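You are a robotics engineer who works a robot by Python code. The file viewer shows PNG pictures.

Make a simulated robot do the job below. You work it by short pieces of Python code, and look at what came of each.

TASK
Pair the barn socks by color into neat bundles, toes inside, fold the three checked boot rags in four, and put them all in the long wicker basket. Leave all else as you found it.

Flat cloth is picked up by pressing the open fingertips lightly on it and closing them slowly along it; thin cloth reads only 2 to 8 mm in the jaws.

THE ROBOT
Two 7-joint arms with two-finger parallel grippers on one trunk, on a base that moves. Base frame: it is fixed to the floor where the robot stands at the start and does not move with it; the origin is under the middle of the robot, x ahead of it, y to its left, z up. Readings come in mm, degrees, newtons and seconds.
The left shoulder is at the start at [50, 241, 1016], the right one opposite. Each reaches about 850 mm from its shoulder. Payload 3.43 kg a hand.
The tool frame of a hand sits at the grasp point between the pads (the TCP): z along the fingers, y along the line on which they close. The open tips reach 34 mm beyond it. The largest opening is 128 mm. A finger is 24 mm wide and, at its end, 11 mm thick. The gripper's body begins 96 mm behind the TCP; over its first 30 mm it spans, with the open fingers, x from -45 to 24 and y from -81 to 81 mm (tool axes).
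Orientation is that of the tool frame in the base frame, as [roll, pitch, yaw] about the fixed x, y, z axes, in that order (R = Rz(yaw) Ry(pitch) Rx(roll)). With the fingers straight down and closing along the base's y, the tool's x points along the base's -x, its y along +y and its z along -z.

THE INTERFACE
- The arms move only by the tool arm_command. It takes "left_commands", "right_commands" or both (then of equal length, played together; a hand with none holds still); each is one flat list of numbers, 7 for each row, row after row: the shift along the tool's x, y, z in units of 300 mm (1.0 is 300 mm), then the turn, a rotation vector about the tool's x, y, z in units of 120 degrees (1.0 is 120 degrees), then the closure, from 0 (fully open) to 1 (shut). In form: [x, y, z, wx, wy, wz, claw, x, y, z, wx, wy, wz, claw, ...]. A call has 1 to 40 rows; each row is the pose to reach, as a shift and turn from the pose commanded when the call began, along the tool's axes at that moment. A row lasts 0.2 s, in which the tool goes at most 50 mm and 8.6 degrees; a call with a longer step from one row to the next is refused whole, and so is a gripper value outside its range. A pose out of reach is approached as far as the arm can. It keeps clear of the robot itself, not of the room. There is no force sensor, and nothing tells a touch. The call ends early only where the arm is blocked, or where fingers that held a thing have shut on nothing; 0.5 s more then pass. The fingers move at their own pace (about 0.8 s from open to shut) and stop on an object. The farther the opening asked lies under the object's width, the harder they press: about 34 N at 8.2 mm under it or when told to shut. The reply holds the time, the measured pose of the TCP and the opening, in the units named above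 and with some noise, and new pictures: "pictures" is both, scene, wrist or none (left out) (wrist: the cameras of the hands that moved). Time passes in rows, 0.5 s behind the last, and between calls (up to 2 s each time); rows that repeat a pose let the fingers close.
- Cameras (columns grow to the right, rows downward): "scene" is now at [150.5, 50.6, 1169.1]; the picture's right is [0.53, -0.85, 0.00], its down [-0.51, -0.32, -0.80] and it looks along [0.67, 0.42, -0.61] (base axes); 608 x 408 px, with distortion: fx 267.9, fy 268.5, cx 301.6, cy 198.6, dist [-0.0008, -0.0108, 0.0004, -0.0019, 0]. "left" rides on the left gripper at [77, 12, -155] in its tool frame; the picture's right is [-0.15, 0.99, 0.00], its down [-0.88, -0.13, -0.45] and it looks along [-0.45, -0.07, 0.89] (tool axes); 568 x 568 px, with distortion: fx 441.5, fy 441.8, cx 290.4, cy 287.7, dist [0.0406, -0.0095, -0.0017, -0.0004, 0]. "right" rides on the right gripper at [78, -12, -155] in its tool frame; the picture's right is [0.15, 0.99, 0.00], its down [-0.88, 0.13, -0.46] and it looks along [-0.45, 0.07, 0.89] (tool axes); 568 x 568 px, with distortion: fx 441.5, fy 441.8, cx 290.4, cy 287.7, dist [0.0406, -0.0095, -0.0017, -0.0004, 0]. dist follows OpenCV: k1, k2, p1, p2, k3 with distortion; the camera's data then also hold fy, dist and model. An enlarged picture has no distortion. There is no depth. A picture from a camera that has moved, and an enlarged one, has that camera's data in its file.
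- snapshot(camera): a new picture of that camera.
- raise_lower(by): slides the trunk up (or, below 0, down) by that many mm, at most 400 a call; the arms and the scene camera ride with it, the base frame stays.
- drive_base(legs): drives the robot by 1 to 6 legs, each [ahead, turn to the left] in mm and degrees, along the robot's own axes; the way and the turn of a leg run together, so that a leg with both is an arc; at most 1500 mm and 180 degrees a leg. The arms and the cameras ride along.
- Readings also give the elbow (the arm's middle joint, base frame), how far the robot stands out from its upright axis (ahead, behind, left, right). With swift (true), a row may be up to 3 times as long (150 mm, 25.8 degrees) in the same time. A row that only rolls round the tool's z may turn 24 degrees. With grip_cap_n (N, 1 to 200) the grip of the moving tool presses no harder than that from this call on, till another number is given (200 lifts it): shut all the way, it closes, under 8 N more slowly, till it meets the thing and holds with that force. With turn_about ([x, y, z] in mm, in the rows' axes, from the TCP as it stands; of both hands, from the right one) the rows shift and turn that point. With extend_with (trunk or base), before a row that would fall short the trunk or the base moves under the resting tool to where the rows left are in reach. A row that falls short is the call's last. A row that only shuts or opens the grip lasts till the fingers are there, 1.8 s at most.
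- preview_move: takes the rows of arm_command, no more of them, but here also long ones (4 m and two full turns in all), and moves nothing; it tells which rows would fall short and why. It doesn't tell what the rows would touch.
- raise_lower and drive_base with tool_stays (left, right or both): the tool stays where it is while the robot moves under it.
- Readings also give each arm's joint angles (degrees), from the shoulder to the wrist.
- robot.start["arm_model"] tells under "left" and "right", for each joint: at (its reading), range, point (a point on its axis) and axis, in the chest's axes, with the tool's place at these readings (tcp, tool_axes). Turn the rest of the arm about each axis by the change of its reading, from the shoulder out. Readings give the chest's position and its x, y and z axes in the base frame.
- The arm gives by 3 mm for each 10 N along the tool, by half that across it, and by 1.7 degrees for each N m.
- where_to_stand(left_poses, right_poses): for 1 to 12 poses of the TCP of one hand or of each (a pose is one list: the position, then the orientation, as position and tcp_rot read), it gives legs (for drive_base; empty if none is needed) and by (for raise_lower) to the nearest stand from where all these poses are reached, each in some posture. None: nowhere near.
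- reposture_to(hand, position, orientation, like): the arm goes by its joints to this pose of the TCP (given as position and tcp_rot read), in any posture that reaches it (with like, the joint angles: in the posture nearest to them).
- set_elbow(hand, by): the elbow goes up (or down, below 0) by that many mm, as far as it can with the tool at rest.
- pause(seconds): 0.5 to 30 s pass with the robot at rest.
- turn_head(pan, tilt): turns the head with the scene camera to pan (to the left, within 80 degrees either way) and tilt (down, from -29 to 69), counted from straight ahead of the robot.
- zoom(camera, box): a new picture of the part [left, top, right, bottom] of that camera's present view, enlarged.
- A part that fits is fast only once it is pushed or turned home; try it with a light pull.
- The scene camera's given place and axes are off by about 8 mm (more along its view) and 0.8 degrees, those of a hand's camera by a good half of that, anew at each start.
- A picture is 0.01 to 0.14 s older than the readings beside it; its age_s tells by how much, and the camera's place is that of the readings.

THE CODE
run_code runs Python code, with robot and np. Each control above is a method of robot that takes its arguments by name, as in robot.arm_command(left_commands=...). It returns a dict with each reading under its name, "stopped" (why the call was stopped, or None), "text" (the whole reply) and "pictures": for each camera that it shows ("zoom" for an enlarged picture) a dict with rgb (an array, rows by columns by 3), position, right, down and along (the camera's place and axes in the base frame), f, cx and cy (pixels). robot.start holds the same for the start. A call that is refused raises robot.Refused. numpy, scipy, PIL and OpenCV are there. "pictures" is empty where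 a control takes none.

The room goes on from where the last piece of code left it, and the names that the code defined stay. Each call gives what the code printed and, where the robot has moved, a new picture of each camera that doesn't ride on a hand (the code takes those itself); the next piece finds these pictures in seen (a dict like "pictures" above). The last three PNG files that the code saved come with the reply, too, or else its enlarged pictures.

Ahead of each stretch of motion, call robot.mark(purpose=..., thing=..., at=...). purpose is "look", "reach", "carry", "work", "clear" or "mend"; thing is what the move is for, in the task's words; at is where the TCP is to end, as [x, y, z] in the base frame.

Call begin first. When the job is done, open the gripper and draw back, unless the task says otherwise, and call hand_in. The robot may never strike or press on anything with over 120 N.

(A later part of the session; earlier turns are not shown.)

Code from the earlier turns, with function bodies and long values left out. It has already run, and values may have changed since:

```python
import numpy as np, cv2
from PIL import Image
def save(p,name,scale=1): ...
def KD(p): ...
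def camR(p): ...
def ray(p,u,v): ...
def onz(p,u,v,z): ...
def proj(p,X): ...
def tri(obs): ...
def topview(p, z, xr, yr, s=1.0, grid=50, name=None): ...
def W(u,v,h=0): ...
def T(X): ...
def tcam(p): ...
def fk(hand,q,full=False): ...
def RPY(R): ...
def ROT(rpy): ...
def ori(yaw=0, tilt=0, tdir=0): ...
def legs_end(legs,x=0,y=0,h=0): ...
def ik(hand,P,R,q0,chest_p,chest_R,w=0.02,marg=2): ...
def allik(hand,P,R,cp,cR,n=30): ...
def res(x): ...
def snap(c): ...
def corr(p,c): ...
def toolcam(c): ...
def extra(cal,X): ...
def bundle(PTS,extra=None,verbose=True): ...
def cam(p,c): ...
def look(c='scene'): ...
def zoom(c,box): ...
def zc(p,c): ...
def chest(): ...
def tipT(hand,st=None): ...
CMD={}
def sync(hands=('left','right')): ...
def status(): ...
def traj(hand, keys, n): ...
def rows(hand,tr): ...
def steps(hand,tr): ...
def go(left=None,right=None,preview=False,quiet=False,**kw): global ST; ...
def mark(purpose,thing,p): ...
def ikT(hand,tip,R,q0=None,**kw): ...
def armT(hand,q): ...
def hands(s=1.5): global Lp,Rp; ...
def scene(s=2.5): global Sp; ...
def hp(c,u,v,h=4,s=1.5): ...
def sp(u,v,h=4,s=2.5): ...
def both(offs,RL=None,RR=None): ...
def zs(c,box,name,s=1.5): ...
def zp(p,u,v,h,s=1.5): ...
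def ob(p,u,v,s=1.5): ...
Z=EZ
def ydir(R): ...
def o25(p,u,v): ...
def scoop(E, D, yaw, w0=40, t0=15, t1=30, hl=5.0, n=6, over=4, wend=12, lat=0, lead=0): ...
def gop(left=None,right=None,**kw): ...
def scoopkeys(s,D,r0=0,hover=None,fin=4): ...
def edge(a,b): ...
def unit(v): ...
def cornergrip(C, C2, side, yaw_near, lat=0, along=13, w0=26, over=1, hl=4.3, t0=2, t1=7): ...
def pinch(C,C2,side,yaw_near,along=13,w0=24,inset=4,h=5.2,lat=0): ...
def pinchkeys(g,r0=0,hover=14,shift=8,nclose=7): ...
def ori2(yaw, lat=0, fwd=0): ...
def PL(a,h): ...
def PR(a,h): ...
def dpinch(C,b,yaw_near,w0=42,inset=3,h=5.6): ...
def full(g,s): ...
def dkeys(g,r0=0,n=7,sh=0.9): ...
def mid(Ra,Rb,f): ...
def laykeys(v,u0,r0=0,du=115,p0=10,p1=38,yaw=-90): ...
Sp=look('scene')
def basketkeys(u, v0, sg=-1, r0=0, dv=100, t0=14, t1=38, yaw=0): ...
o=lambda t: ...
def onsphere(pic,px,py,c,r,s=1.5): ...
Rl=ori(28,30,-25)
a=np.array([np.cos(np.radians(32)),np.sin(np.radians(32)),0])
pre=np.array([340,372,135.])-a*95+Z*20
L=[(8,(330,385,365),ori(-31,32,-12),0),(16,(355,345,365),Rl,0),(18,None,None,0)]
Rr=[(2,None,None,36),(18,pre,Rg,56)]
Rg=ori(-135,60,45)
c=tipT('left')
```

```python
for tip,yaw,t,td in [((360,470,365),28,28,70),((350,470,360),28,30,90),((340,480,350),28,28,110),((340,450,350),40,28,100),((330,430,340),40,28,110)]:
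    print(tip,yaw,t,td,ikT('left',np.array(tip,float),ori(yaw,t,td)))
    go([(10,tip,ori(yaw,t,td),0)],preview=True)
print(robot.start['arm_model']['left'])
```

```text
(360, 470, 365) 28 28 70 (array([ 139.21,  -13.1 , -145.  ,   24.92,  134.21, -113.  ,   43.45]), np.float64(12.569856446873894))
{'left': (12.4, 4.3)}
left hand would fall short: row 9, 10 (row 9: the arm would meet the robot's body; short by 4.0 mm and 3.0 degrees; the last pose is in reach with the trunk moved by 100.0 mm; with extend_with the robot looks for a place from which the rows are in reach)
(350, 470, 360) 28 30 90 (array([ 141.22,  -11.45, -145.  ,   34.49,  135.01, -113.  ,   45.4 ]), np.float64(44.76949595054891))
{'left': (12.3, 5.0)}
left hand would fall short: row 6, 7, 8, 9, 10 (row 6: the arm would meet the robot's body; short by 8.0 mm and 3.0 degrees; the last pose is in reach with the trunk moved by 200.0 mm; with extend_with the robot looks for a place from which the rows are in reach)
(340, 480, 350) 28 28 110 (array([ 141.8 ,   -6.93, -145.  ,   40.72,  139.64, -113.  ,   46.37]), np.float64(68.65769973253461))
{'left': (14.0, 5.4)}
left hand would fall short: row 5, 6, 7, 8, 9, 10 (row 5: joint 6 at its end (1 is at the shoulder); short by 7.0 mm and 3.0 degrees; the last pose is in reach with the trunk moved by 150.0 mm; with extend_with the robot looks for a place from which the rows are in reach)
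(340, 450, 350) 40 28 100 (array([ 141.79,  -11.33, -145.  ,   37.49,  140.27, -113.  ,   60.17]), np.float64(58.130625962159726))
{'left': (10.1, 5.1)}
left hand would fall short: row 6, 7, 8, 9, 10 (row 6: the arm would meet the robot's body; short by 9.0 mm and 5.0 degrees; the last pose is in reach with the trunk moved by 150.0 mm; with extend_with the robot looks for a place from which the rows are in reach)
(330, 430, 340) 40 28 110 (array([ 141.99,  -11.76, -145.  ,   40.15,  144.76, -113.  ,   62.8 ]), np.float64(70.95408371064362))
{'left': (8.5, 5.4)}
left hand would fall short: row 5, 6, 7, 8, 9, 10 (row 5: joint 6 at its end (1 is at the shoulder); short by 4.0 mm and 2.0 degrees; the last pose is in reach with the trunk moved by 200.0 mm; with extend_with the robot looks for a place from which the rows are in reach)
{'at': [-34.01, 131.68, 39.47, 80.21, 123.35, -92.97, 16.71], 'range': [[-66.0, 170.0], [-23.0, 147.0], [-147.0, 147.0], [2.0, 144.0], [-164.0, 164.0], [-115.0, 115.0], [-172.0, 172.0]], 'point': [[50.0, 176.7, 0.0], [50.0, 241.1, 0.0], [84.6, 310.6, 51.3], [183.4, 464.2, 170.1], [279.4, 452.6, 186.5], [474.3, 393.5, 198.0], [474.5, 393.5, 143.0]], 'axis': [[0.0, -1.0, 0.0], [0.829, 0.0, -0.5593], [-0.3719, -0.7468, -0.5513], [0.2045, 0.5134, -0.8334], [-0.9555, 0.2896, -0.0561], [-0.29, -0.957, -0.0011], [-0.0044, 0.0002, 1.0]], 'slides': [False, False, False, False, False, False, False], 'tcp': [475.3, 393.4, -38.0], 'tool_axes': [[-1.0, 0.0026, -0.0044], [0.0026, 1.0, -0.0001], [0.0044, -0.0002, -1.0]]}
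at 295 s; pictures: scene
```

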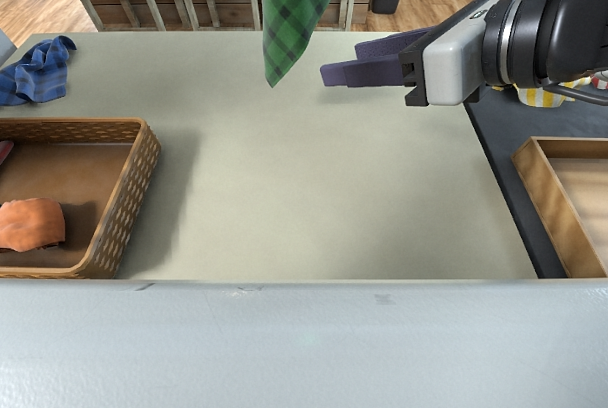

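```python
for tip,yaw,t,td in [((290,440,330),90,35,-90),((280,440,330),90,38,-105),((260,440,330),90,40,-115),((260,430,330),75,40,-120)]:
    print(tip,yaw,t,td,ikT('left',np.array(tip,float),ori(yaw,t,td)))
    go([(12,tip,ori(yaw,t,td),0)],preview=True)
```

```text
(290, 440, 330) 90 35 -90 (array([ 134.01,   35.44, -105.63,   66.6 ,  148.06,  -92.99,  128.97]), np.float64(0.006410734392958434))
{'left': (13.3, 6.4)}
every row is in reach
(280, 440, 330) 90 38 -105 (array([ 129.46,   31.5 , -103.97,   57.19,  152.82, -102.1 ,  128.76]), np.float64(0.005221464399277964))
{'left': (13.8, 6.9)}
every row is in reach
(260, 440, 330) 90 40 -115 (array([ 128.22,   29.93, -104.2 ,   54.77,  156.57, -107.46,  130.75]), np.float64(0.005595350841259115))
{'left': (15.0, 7.2)}
every row is in reach
(260, 430, 330) 75 40 -120 (array([ 125.18,   25.98,  -99.85,   49.59,  154.48, -111.75,  118.03]), np.float64(0.005468129195678818))
{'left': (14.1, 6.3)}
every row is in reach
at 295 s; pictures: scene
```

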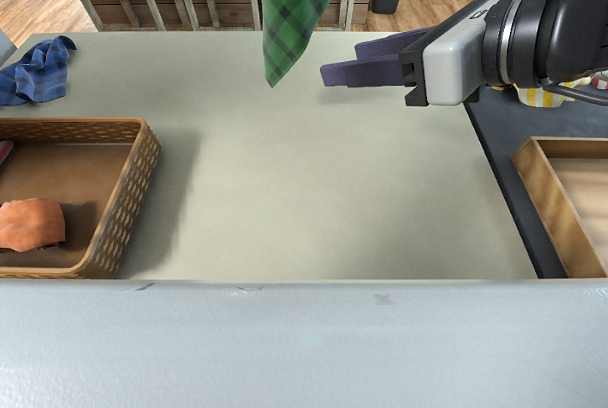

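```python
mark('reach','green checked boot rag',(268,280,140))
gop([(12,(270,440,335),ori(90,39,-110),0),(15,None,None,0)],[(4,None,None,56),(14,(268,280,140),ori(-90,62,90),56)])
hands(); scene()
```

```text
left tip [269.  438.4 334.8] err [-1.  -1.6 -0.2] rot err 0.5 w 1.8 q [127, 30, -100, 55, 152, -106, 132] elb [ 80. 700. 408.]
right tip [268.  280.4 140.1] err [0.  0.4 0.1] rot err 0.2 w 56.2 q [96, 56, -94, 104, -35, 50, -62] elb [  53. -168.  262.]
t 298.9 chest [-190.  316.  242.]
at 300 s; pictures: scene, h.png, s.png
```

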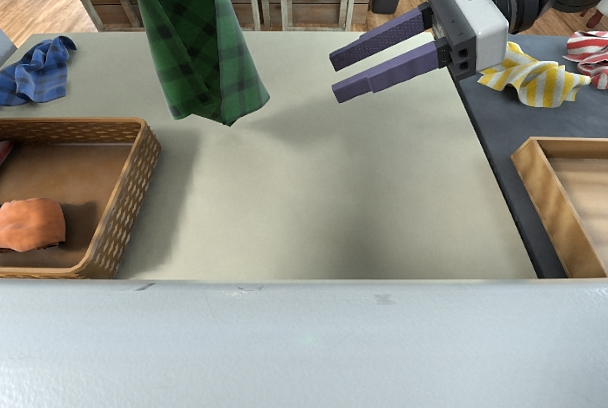

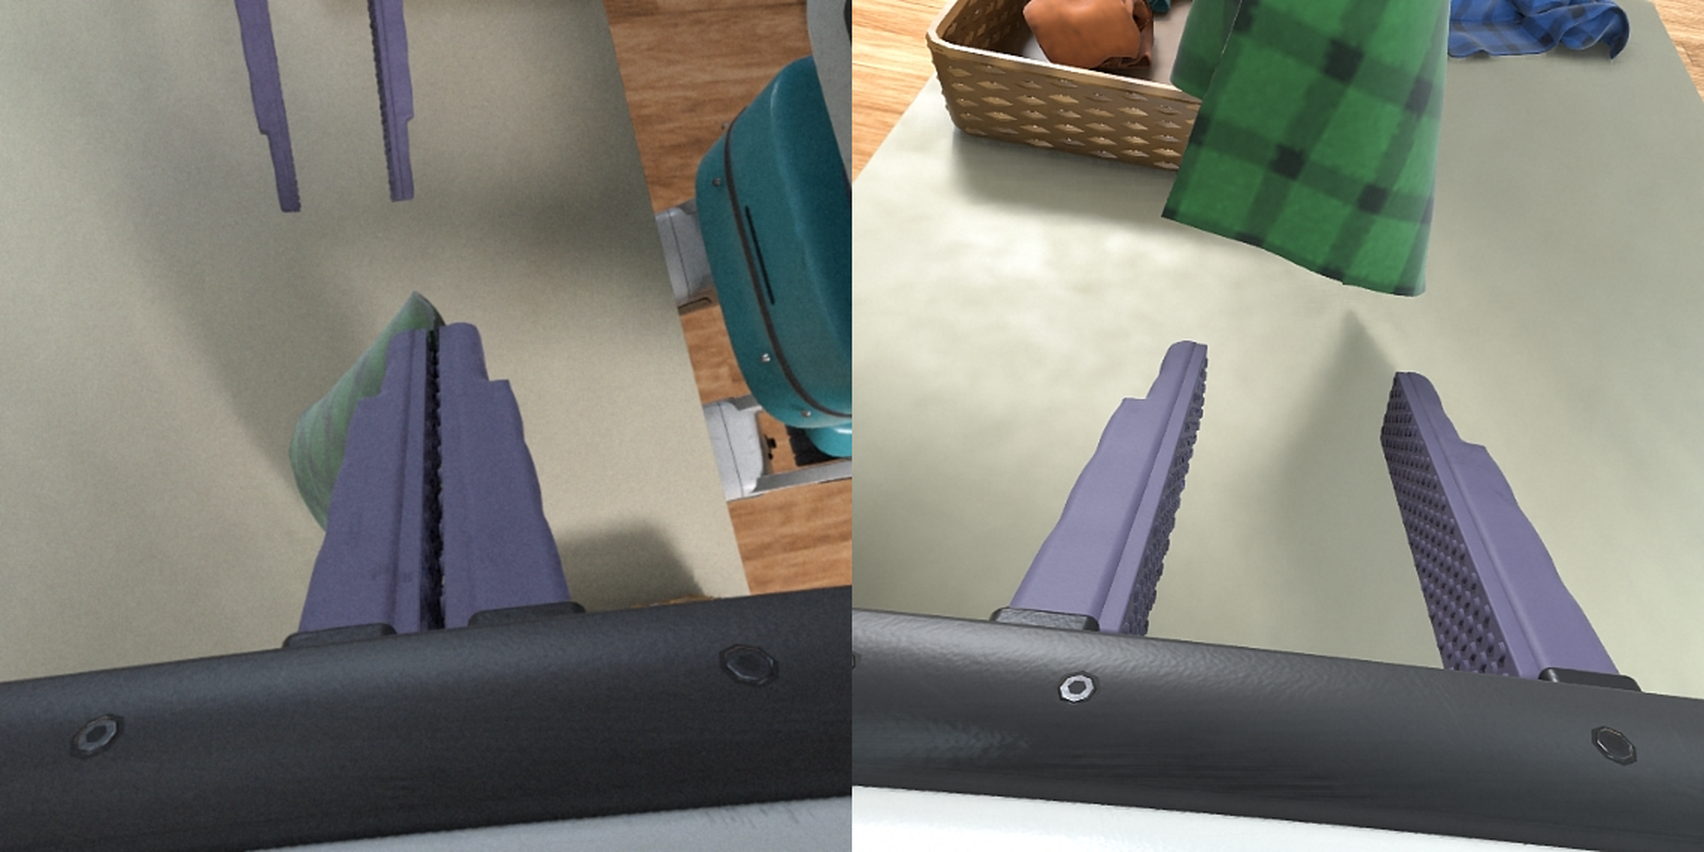

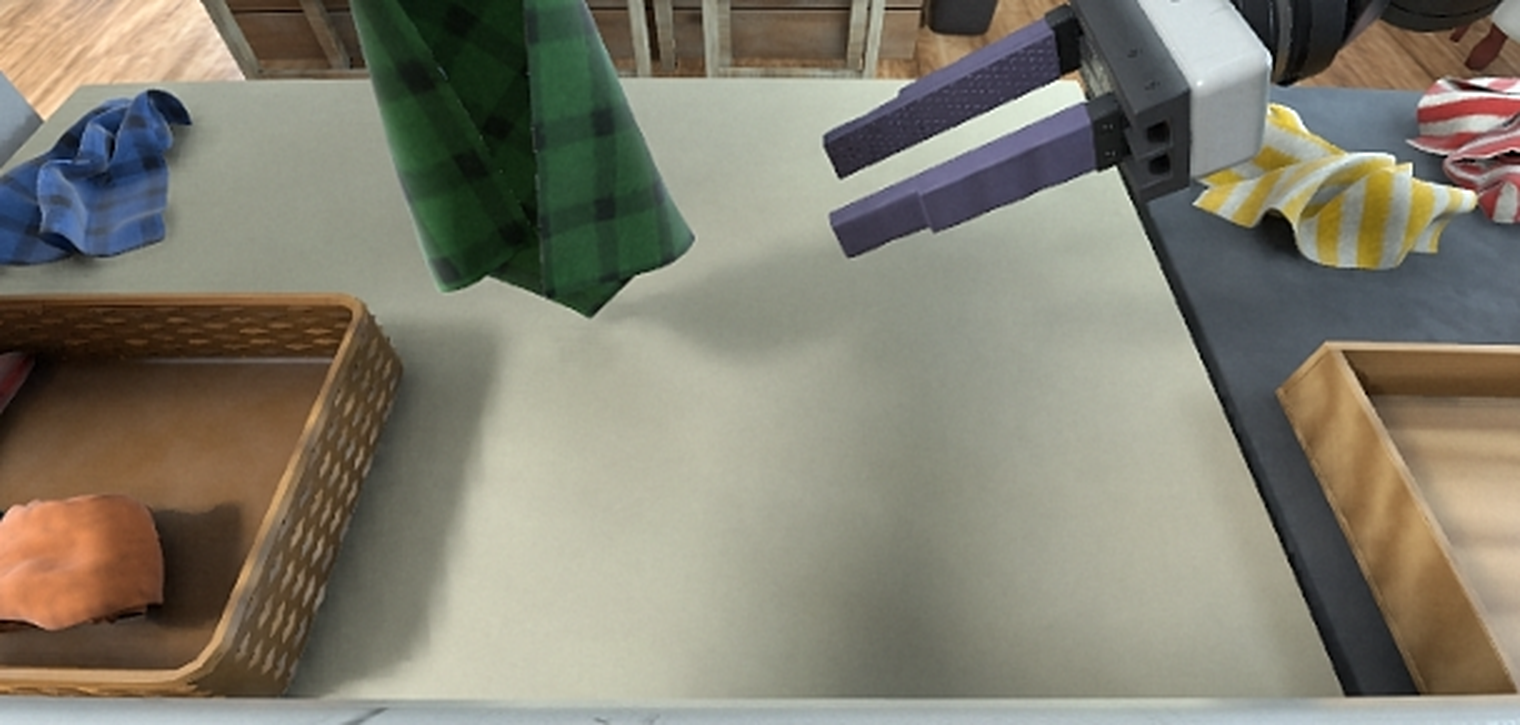

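```python
z3=zs('scene',[150,30,300,135],'z3.png',2); z4=zs('right',[180,0,400,220],'z4.png',1.6)
print('Q',tri([ob(Sp,540,294,2.5),ob(Rp,1162-852,215)]))
print('sq',tri([ob(Sp,604,208,2.5),ob(Rp,1290-852,162)]), 'edge sq',tri([ob(Sp,537,222,2.5),ob(Rp,1197-852,138)]))
print('R',tri([ob(Sp,591,317,2.5),ob(Rp,1343-852,285)]))
```

```text
Q (array([207.9, 421.9, 106.5]), [18.2, 18.2])
sq (array([256.7, 400.8, 138.6]), [0.6, 0.6]) edge sq (array([221.4, 420. , 143.7]), [13.1, 13.1])
R (array([294.1, 440. ,  33.7]), [7.3, 7.3])
at 303 s; pictures: z3.png, z4.png
```

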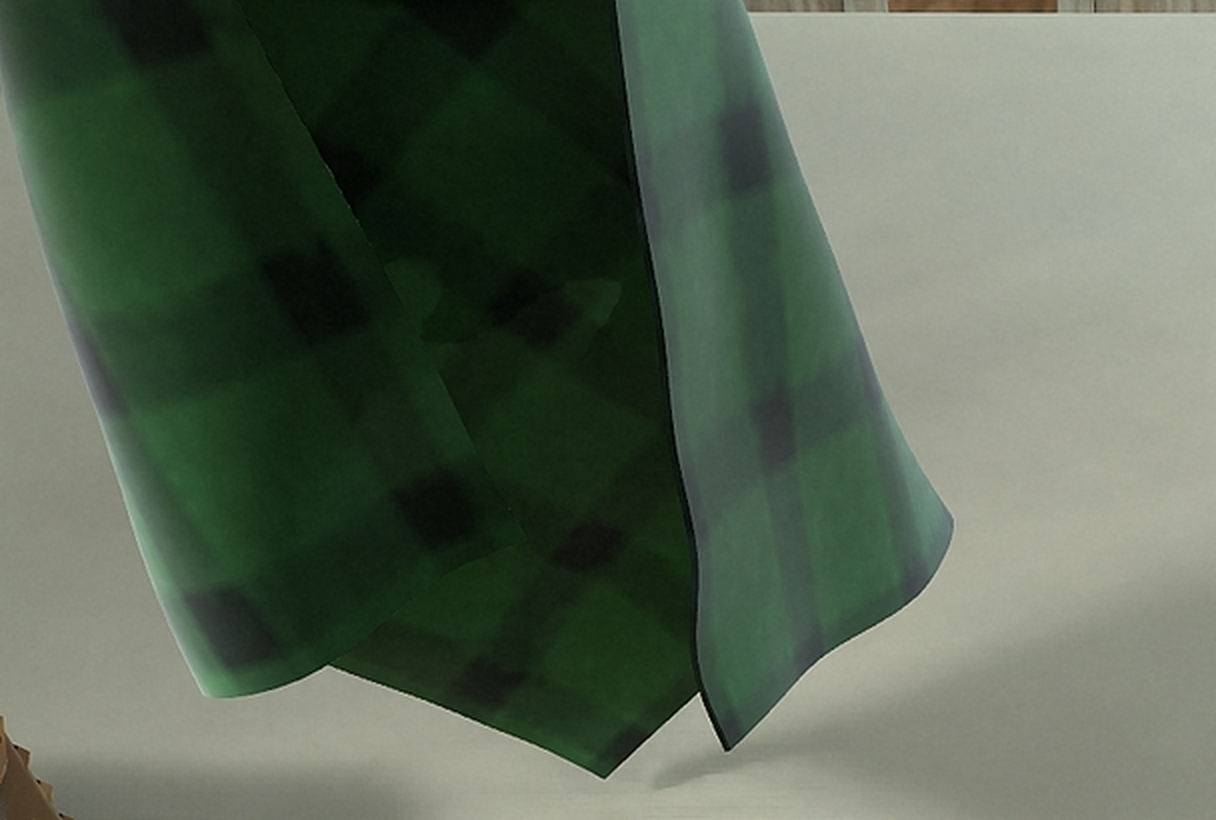

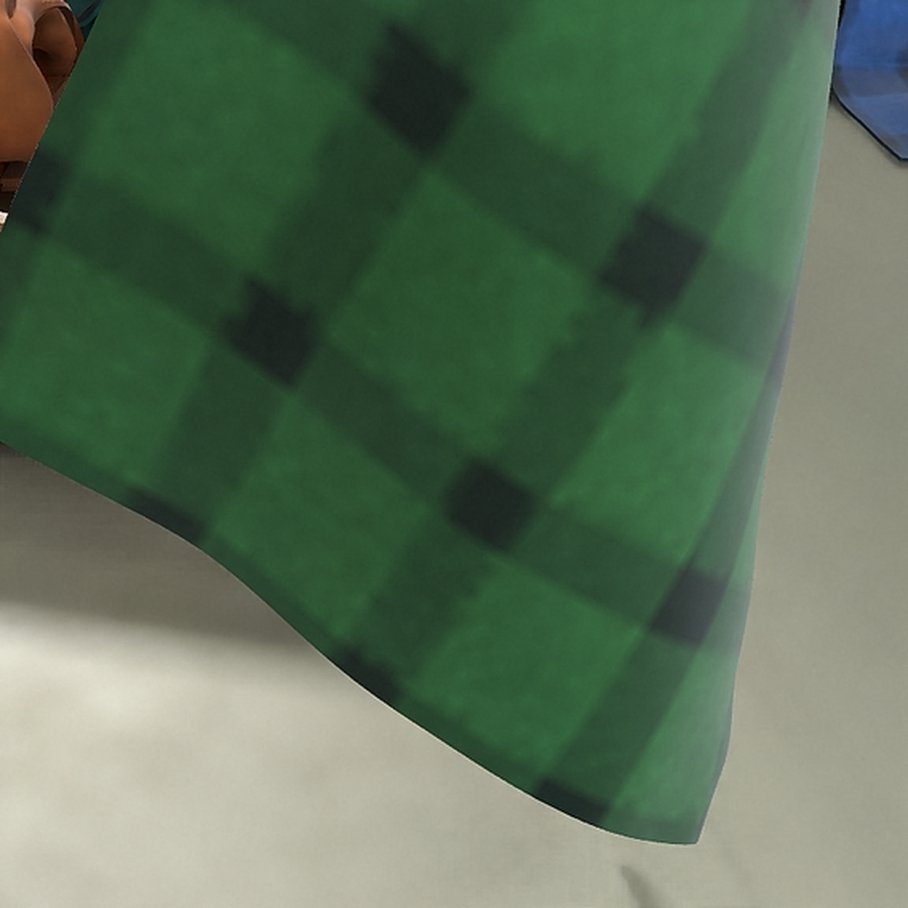

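```python
robot.pause(seconds=3)
Rp=look('right'); z3=zs('scene',[150,30,300,135],'z3.png',2); z4=zs('right',[150,0,400,250],'z4.png',1.6); Rp2=look('right')
Image.fromarray(np.hstack([Rp['rgb'][:280],Rp2['rgb'][:280]])).save('h.png')
```

```text
at 309 s; pictures: scene, z3.png, z4.png, h.png
```

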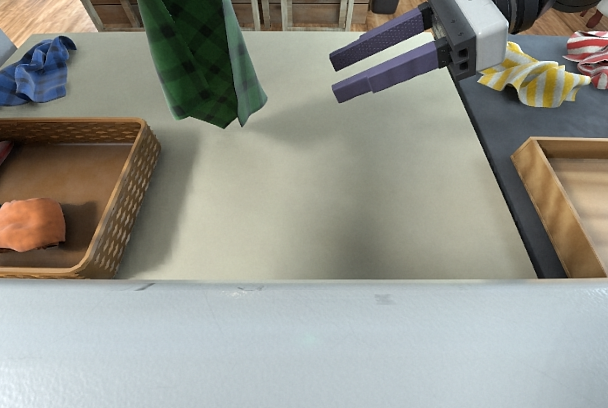

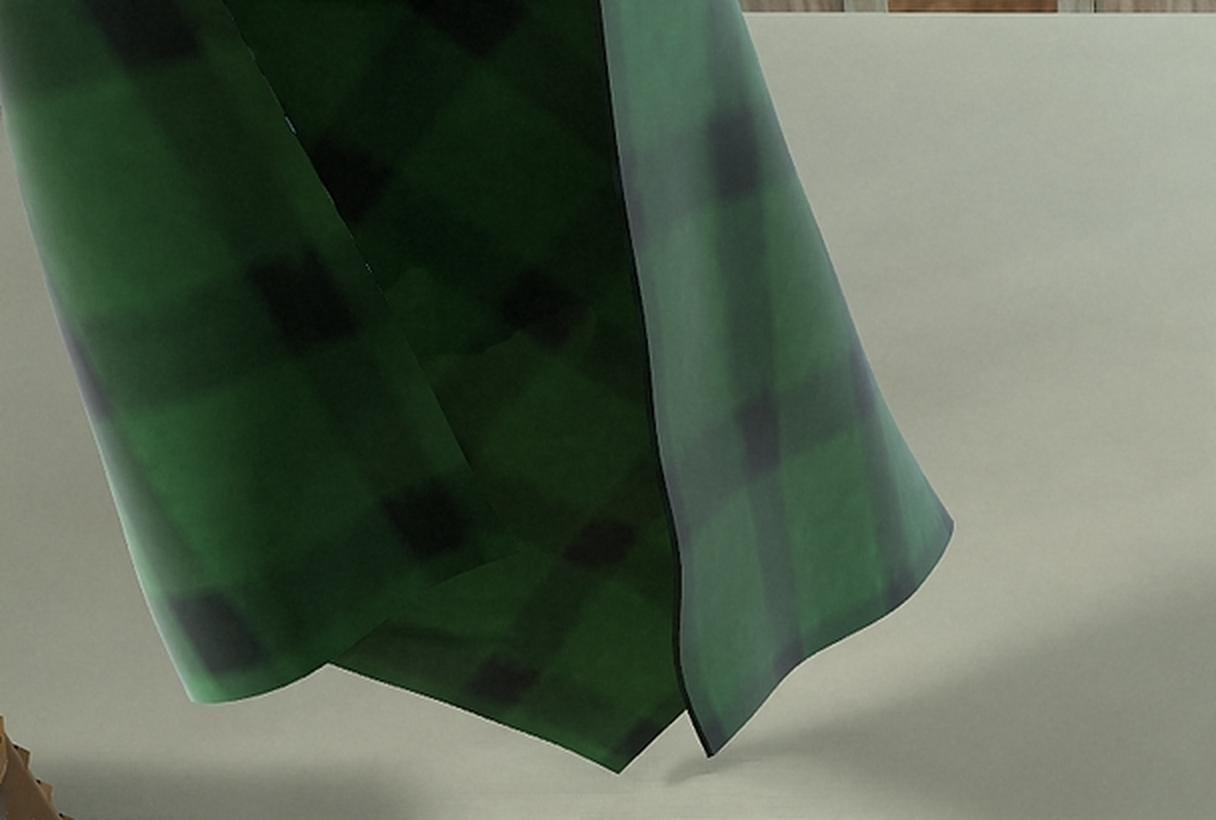

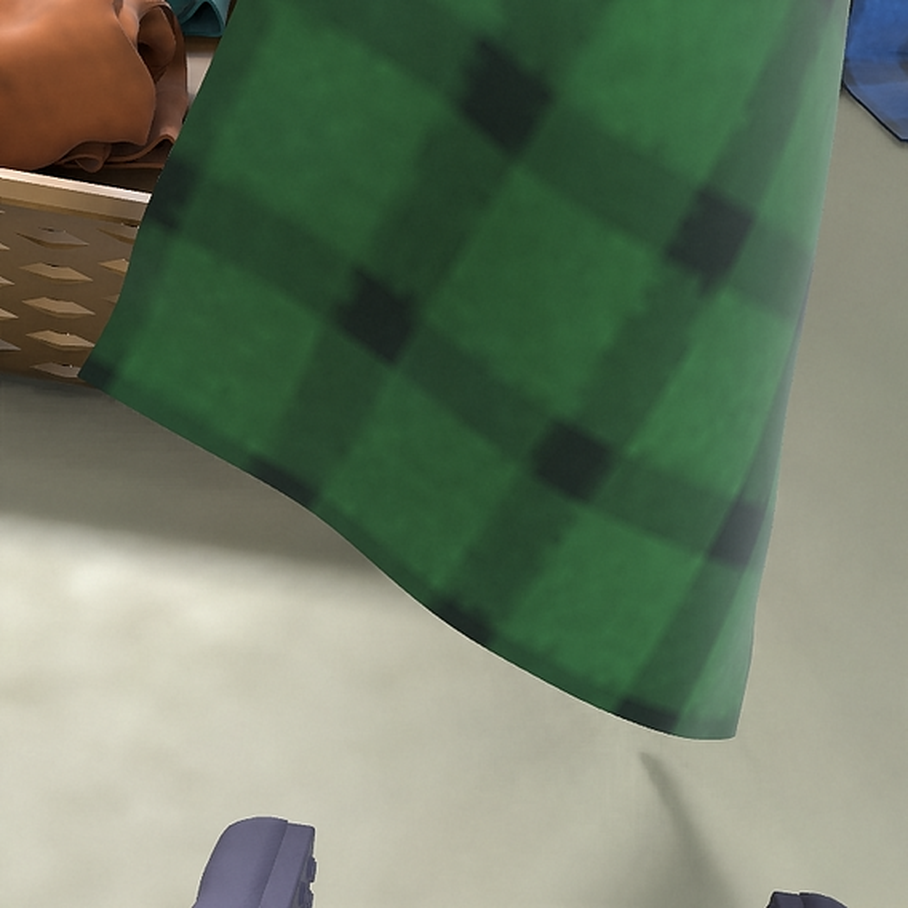

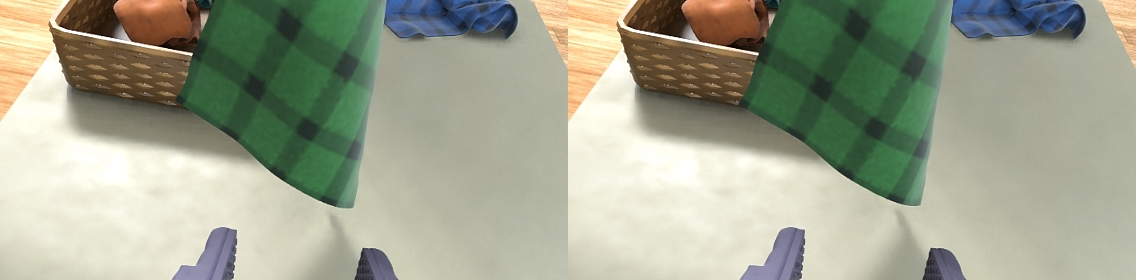

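```python
Q=tri([ob(z3,710,757,2),ob(z4,79,377,1.6)]); print(Q)
print(tri([ob(z3,757,435,2),ob(z4,375,315,1.6)]),tri([ob(z3,790,665,2),ob(z4,283,480,1.6)]),tri([ob(z3,668,490,2),ob(z4,168,198,1.6)]),tri([ob(z3,862,390,2),ob(z4,572,460,1.6)]))
print(np.linalg.norm(Q[0]-tipT('left')))
for az,t in [(45,55),(55,55),(60,60),(40,45),(20,45)]:
    a=np.array([np.cos(np.radians(az)),np.sin(np.radians(az)),0]); R_=ori(az-180,t,az)
    print(az,t,ikT('right',Q[0]+Z*10-a*40,R_),ikT('right',Q[0]+Z*10+a*15,R_))
```

```text
(array([184.2, 397.1, 130.5]), [1.4, 1.4])
(array([233.2, 392. , 152.5]), [0.4, 0.4]) (array([219. , 391.4, 119. ]), [0.0, 0.0]) (array([201. , 397.6, 164.9]), [2.5, 2.5]) (array([266.9, 381.4, 138. ]), [1.1, 1.1])
225.02495292974223
45 55 (array([  82.57,   20.43,  -65.54,  142.  , -127.04,   92.29,   67.7 ]), np.float64(30.10959399879029)) (array([  84.51,   20.63,  -72.66,  138.33, -133.8 ,   84.89,   68.9 ]), np.float64(0.03131815818813384))
55 55 (array([  80.19,   33.64,  -63.76,  142.  , -119.38,   74.82,   51.69]), np.float64(22.314409926432226)) (array([  83.28,   27.91,  -71.24,  137.17, -127.17,   71.93,   55.98]), np.float64(0.03178190053151108))
60 60 (array([  67.37,   38.25,  -56.18,  142.  , -119.99,   67.67,   37.55]), np.float64(25.617613393264996)) (array([  74.64,   32.11,  -67.62,  138.74, -130.37,   65.22,   47.18]), np.float64(0.03412675494402526))
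40 45 (array([ 107.94,   21.94,  -79.85,  140.72, -111.32,   81.28,   84.76]), np.float64(0.034256165061952774)) (array([ 105.24,   17.81,  -82.03,  130.02, -114.6 ,   78.61,   78.16]), np.float64(0.03084803698436935))
20 45 (array([ 124.76,    4.54,  -87.2 ,  133.24, -103.23,   86.51,  113.75]), np.float64(0.0346814656769674)) (array([ 116.34,    5.79,  -88.04,  124.94, -110.18,   87.52,  103.13]), np.float64(0.03083107988766325))
at 309 s; pictures: none, as the robot has not moved
```

```python
az=24; a=np.array([np.cos(np.radians(az)),np.sin(np.radians(az)),0]); Rg=ori(az-180,48,az)
Qe=np.array([335-53,430-78,130.]); pre=Qe-a*45+Z*14
L=[(14,(335,430,335),ori(118,39,-80),0),(16,None,None,0)]
Rr=[(7,(240,290,145),ori(-122,54,58),56),(16,pre,Rg,56)]
print(ikT('left',np.array([335,430,335.]),L[0][2]),ikT('right',pre,Rg))
mark('reach','green checked boot rag',pre)
gop(L,Rr)
robot.pause(seconds=1.5)
hands(); z3=zs('scene',[190,10,340,115],'z3.png',2)
```

```text
(array([ 131.75,   33.96, -104.97,   63.02,  146.  ,  -86.62,  153.08]), np.float64(0.006199609132172541)) (array([ 102.86,   24.98,  -81.6 ,  133.86, -119.92,   88.47,   86.31]), np.float64(0.030743222576825706))
left tip [333.9 428.2 334.9] err [-1.1 -1.8 -0.1] rot err 0.5 w 1.8 q [132, 34, -105, 64, 146, -86, 154] elb [ 60. 717. 419.]
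right tip [241.5 334.1 144.1] err [0.6 0.4 0.1] rot err 0.2 w 56.2 q [134, 22, -108, 134, -112, 62, 100] elb [ 78. -23. 443.]
t 312.4 chest [-190.  316.  243.]
at 314 s; pictures: scene, h.png, z3.png
```

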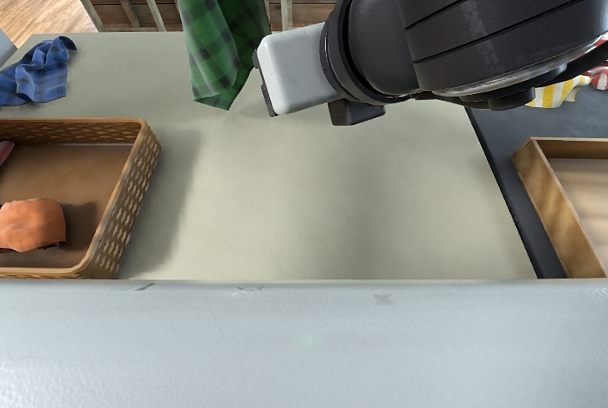

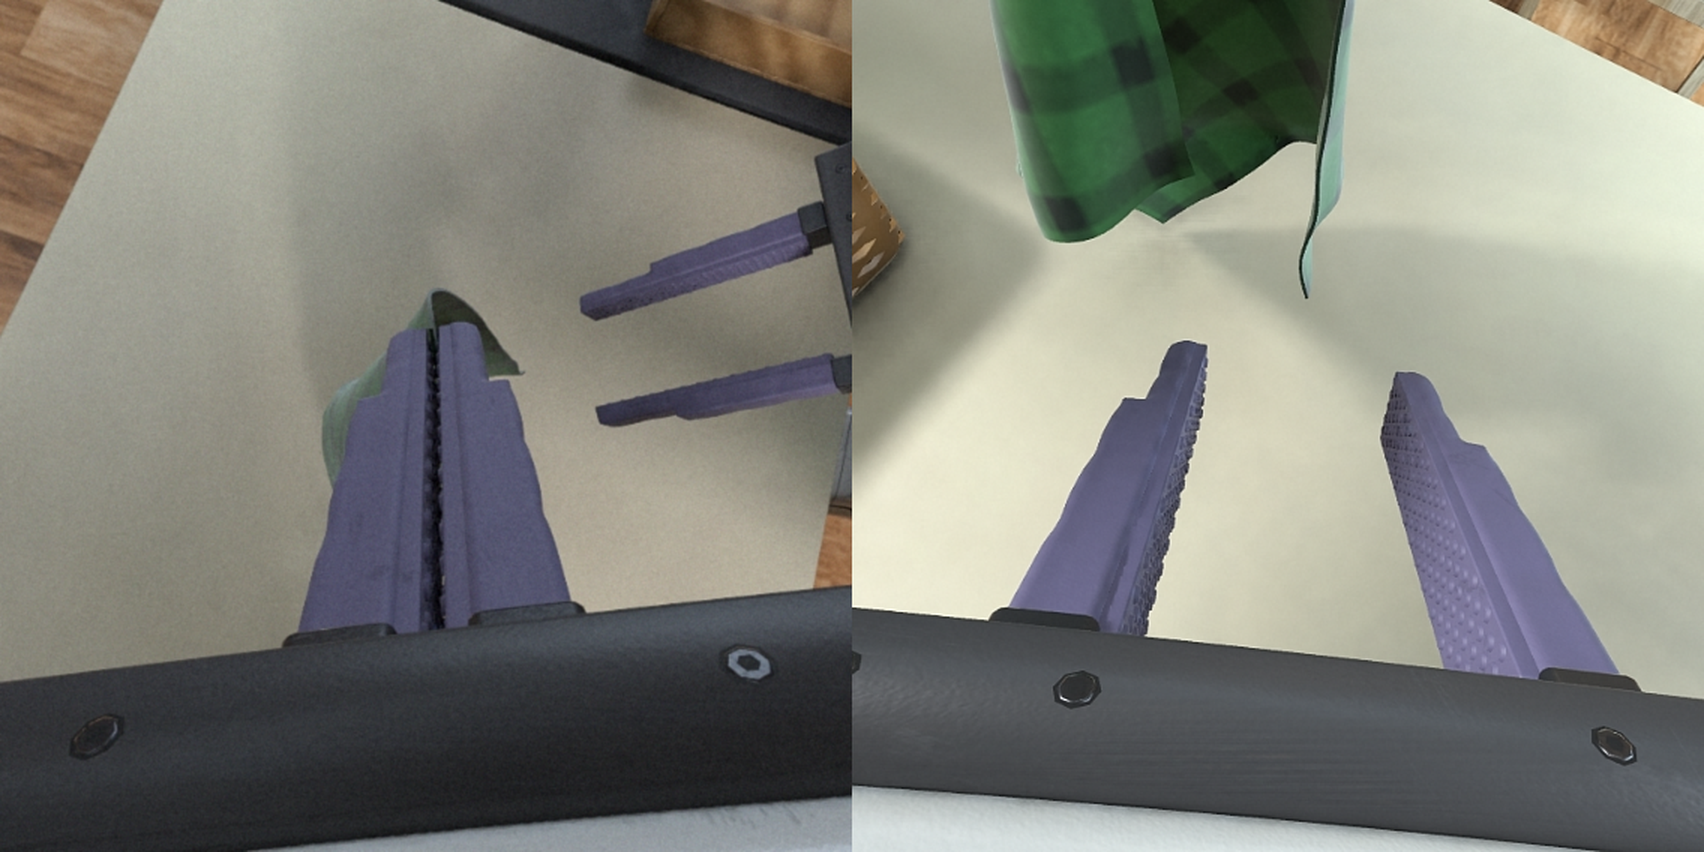

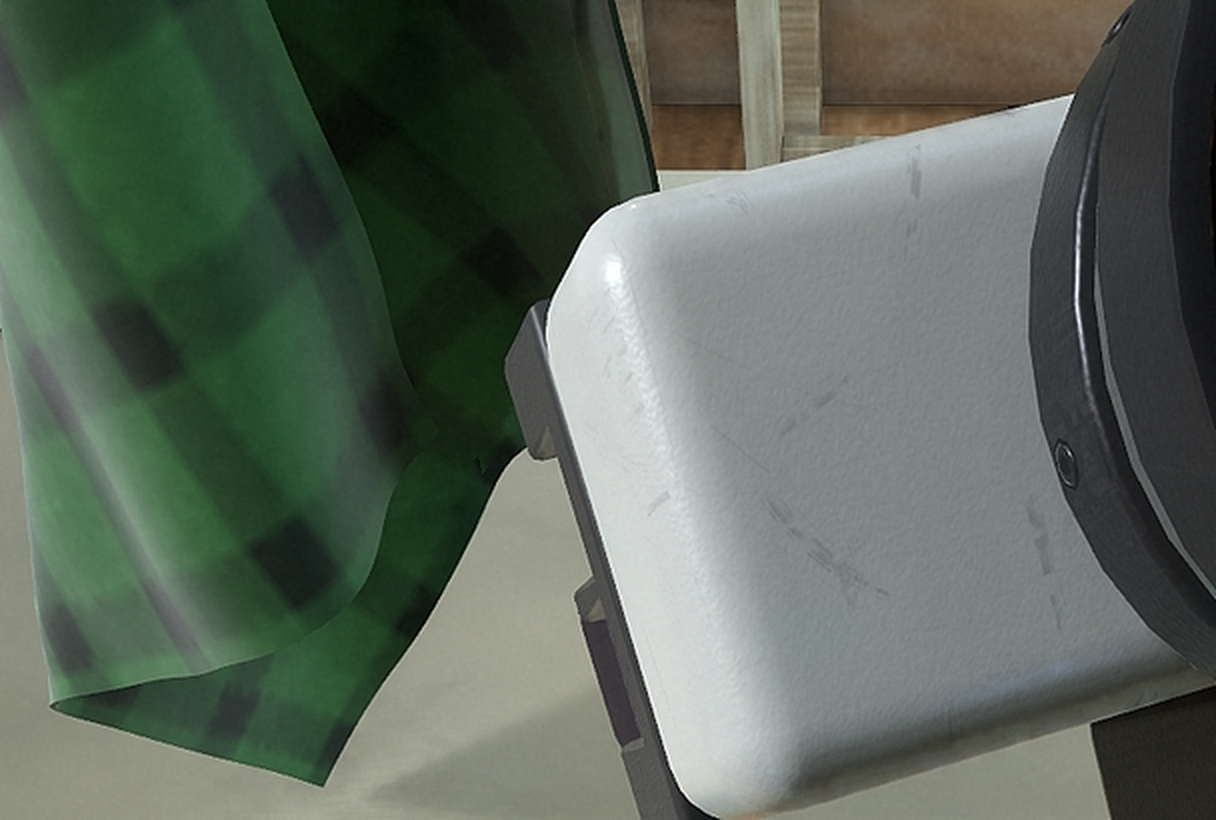

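```python
Q=tri([ob(Lp,524,373),ob(Rp,1306-852,298)]); print(Q)
tg=Q[0]+a*27+Z*(-3)
mark('reach','green checked boot rag',tg)
gop(None,[(4,tg,None,40),(7,None,None,12),(8,None,None,0),(9,None,None,0)])
hands()
```

```text
(array([280.9, 349.7, 131.2]), [1.7, 1.7])
left tip [334.5 428.1 335. ] err [-0.5 -1.9 -0. ] rot err 0.5 w 1.8 q [132, 34, -105, 64, 146, -86, 154] elb [ 60. 716. 419.]
right tip [305.9 360.7 128.2] err [0.3 0.  0. ] rot err 0.3 w 2.0 q [128, 17, -112, 120, -115, 56, 93] elb [104.   2. 424.]
t 317.1 chest [-190.  316.  243.]
at 317 s; pictures: scene, h.png
```

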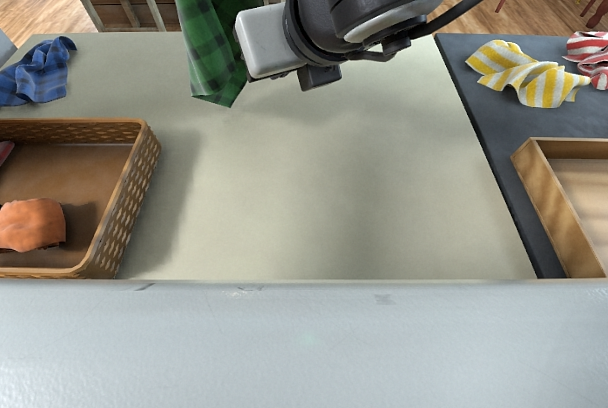

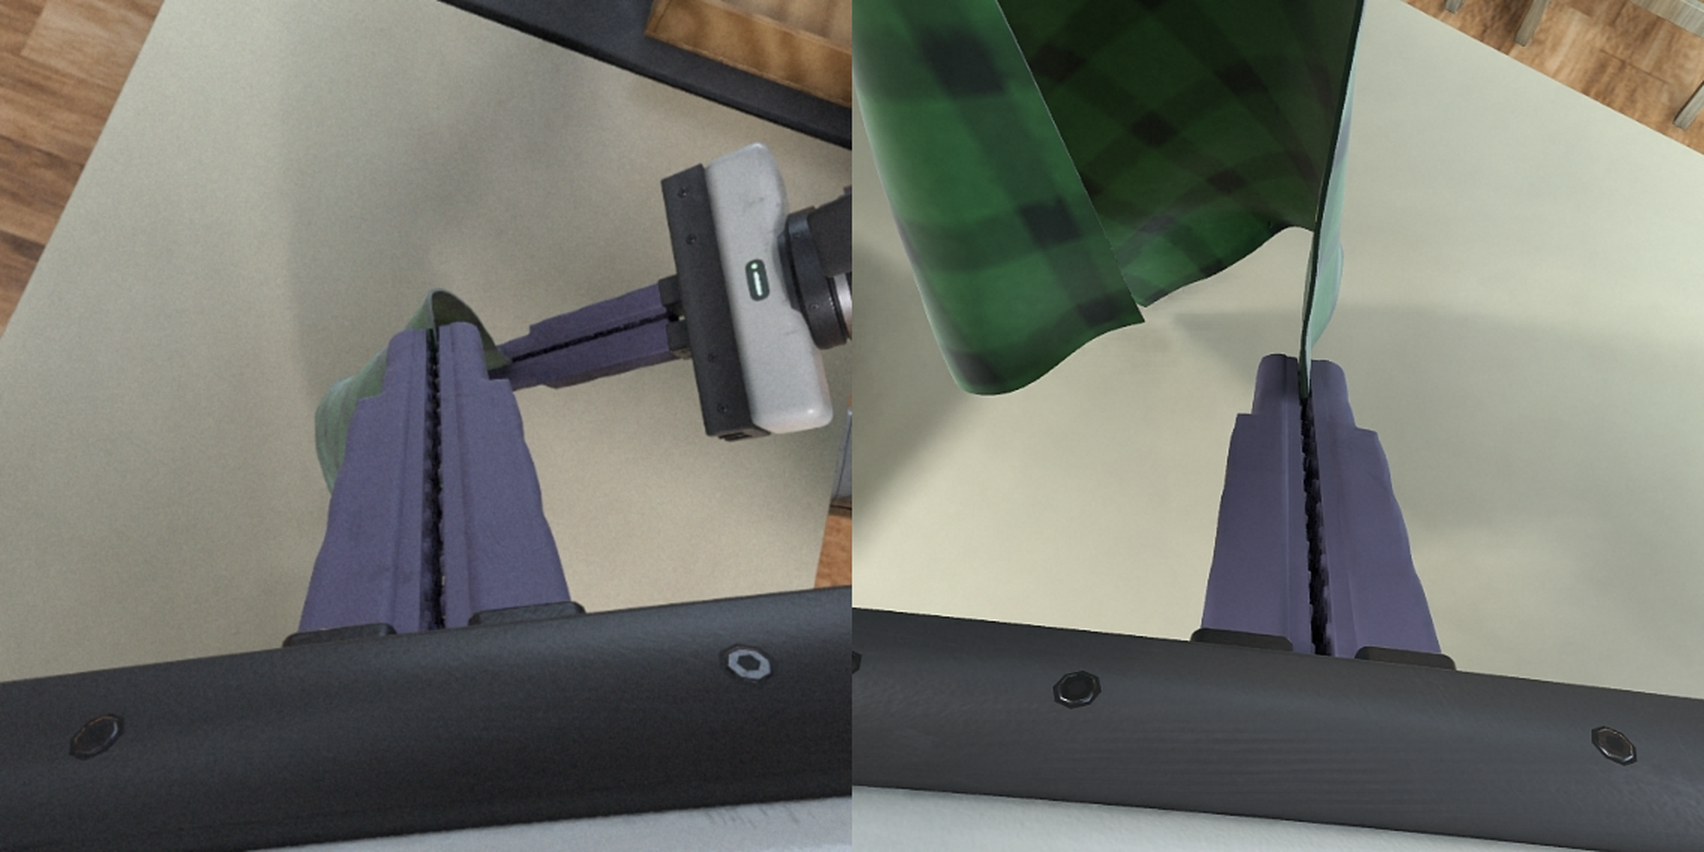

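```python
RL=lambda f: ori2(90,-35,f); RR=lambda f: ori2(-90,0,f)
L=[(7,(290,450,300),mid(CMD['left'][1],RL(18),0.55),0),(14,(235,460,262),RL(18),0),(16,None,None,0)]
Rr=[(7,(275,290,180),mid(CMD['right'][1],RR(18),0.5),0),(14,(235,238,262),RR(18),0),(16,None,None,0)]
tl=traj('left',L,16); tr_=traj('right',Rr,16); print(np.linalg.norm(tl[0]-tr_[0],axis=1).round())
for u,h,f in [(440,50,18),(240,18,38)]: print(ikT('left',np.array([u,460,h]),RL(f)))
mark('work','green checked boot rag',(235,238,262))
gop(L,Rr)
hands(); scene()
```

```text
[217. 212. 207. 203. 201. 200. 201. 199. 200. 202. 207. 212. 218. 222. 222. 222.]
(array([ 101.99,   40.23, -107.48,   72.24,  129.17,  -54.16,  103.48]), np.float64(0.007446137366737436))
(array([ 104.65,   77.96, -118.16,  137.86,   65.04,  -30.29,  147.87]), np.float64(0.03225690517731762))
left tip [234.2 457.2 263. ] err [-0.8 -2.8  1. ] rot err 0.1 w 1.8 q [137, 60, -103, 109, 132, -72, 135] elb [-24. 819. 364.]
right tip [234.9 239.1 262.1] err [-0.1  1.1  0.1] rot err 0.1 w 2.0 q [141, 25, -99, 98, -60, 92, -20] elb [ 47. -38. 465.]
t 320.9 chest [-190.  316.  243.]
at 322 s; pictures: scene, h.png, s.png
```

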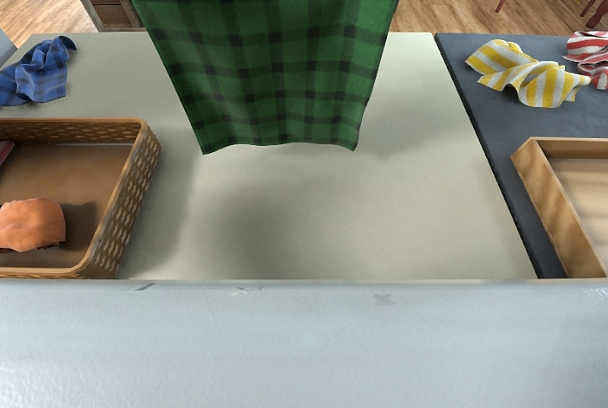

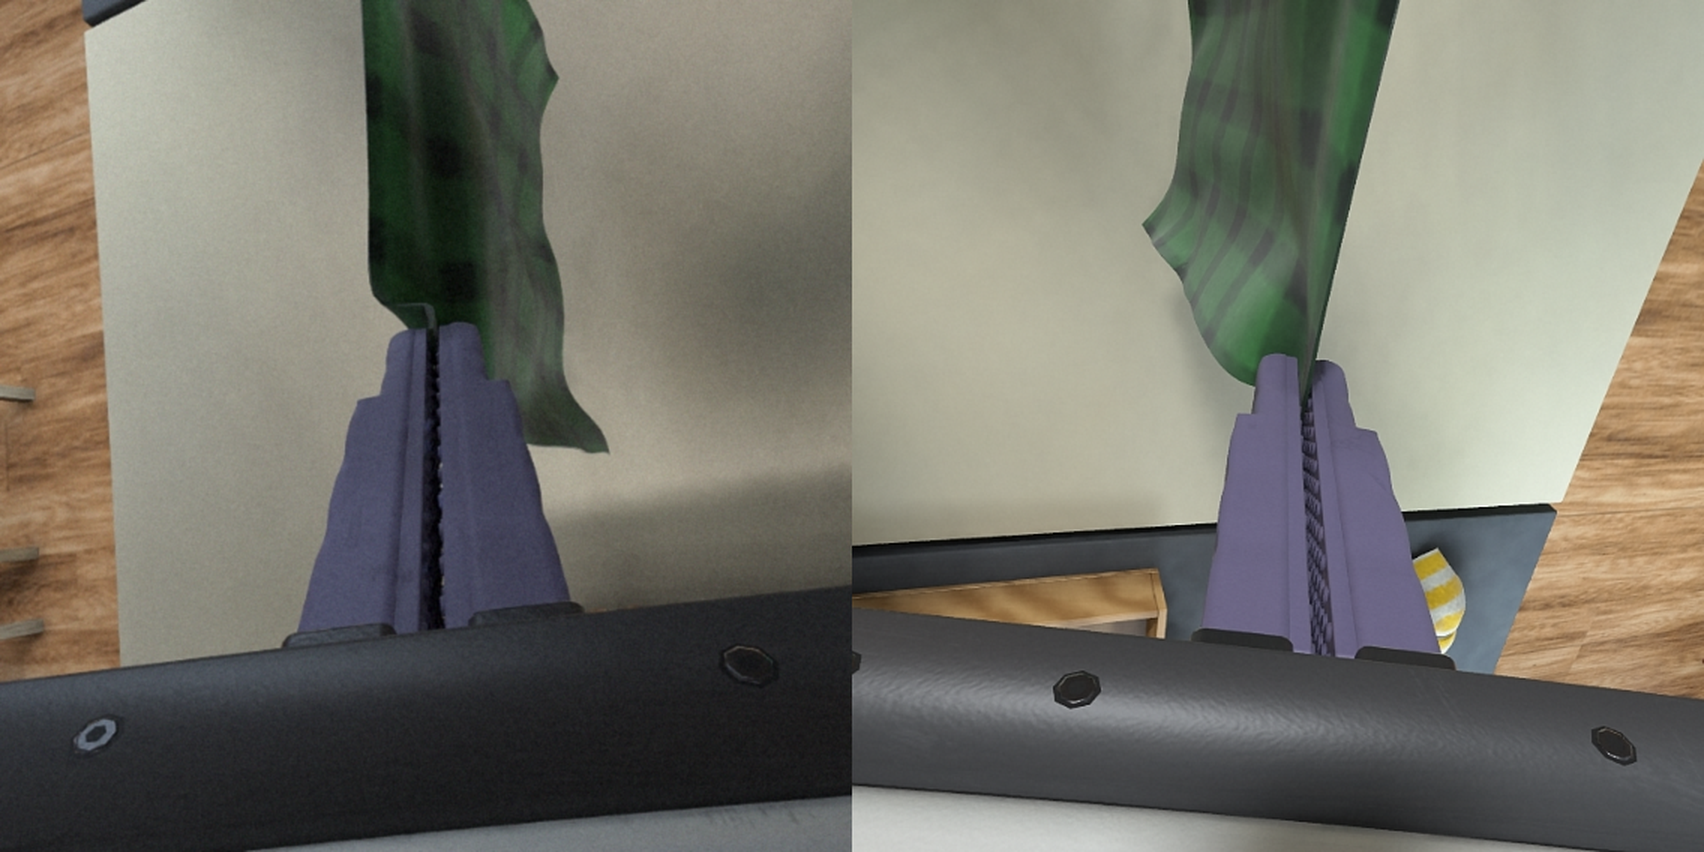

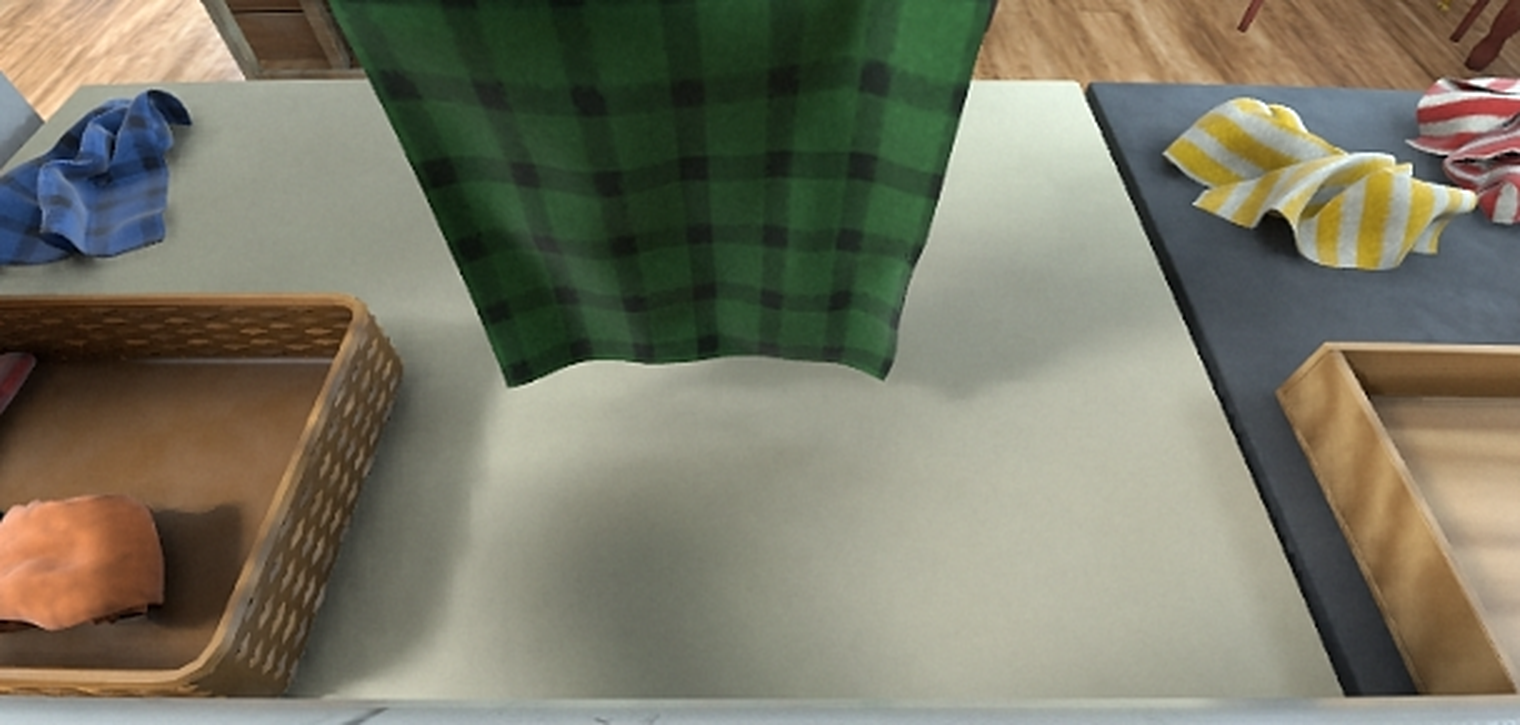

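```python
mark('work','green checked boot rag',(450,457,60))
path=[(2,240,240),(5,285,185),(8,350,130),(11,415,82),(13,450,60)]
gop([(r,(u,457,h),RL(18),0) for r,u,h in path],[(r,(u,239,h),RR(18),0) for r,u,h in path])
hands(); z1=zs('scene',[195,40,385,185],'z.png',2)
```

```text
left tip [450.  456.6  60.8] err [-0.  -0.4  0.8] rot err 0.3 w 1.8 q [103, 38, -108, 69, 131, -56, 103] elb [108. 736. 295.]
right tip [449.9 239.6  59.2] err [-0.1  0.6 -0.8] rot err 0.1 w 2.0 q [110, 12, -112, 65, -79, 72, -39] elb [153.  29. 341.]
t 325.4 chest [-190.  316.  242.]
at 325 s; pictures: scene, h.png, z.png
```

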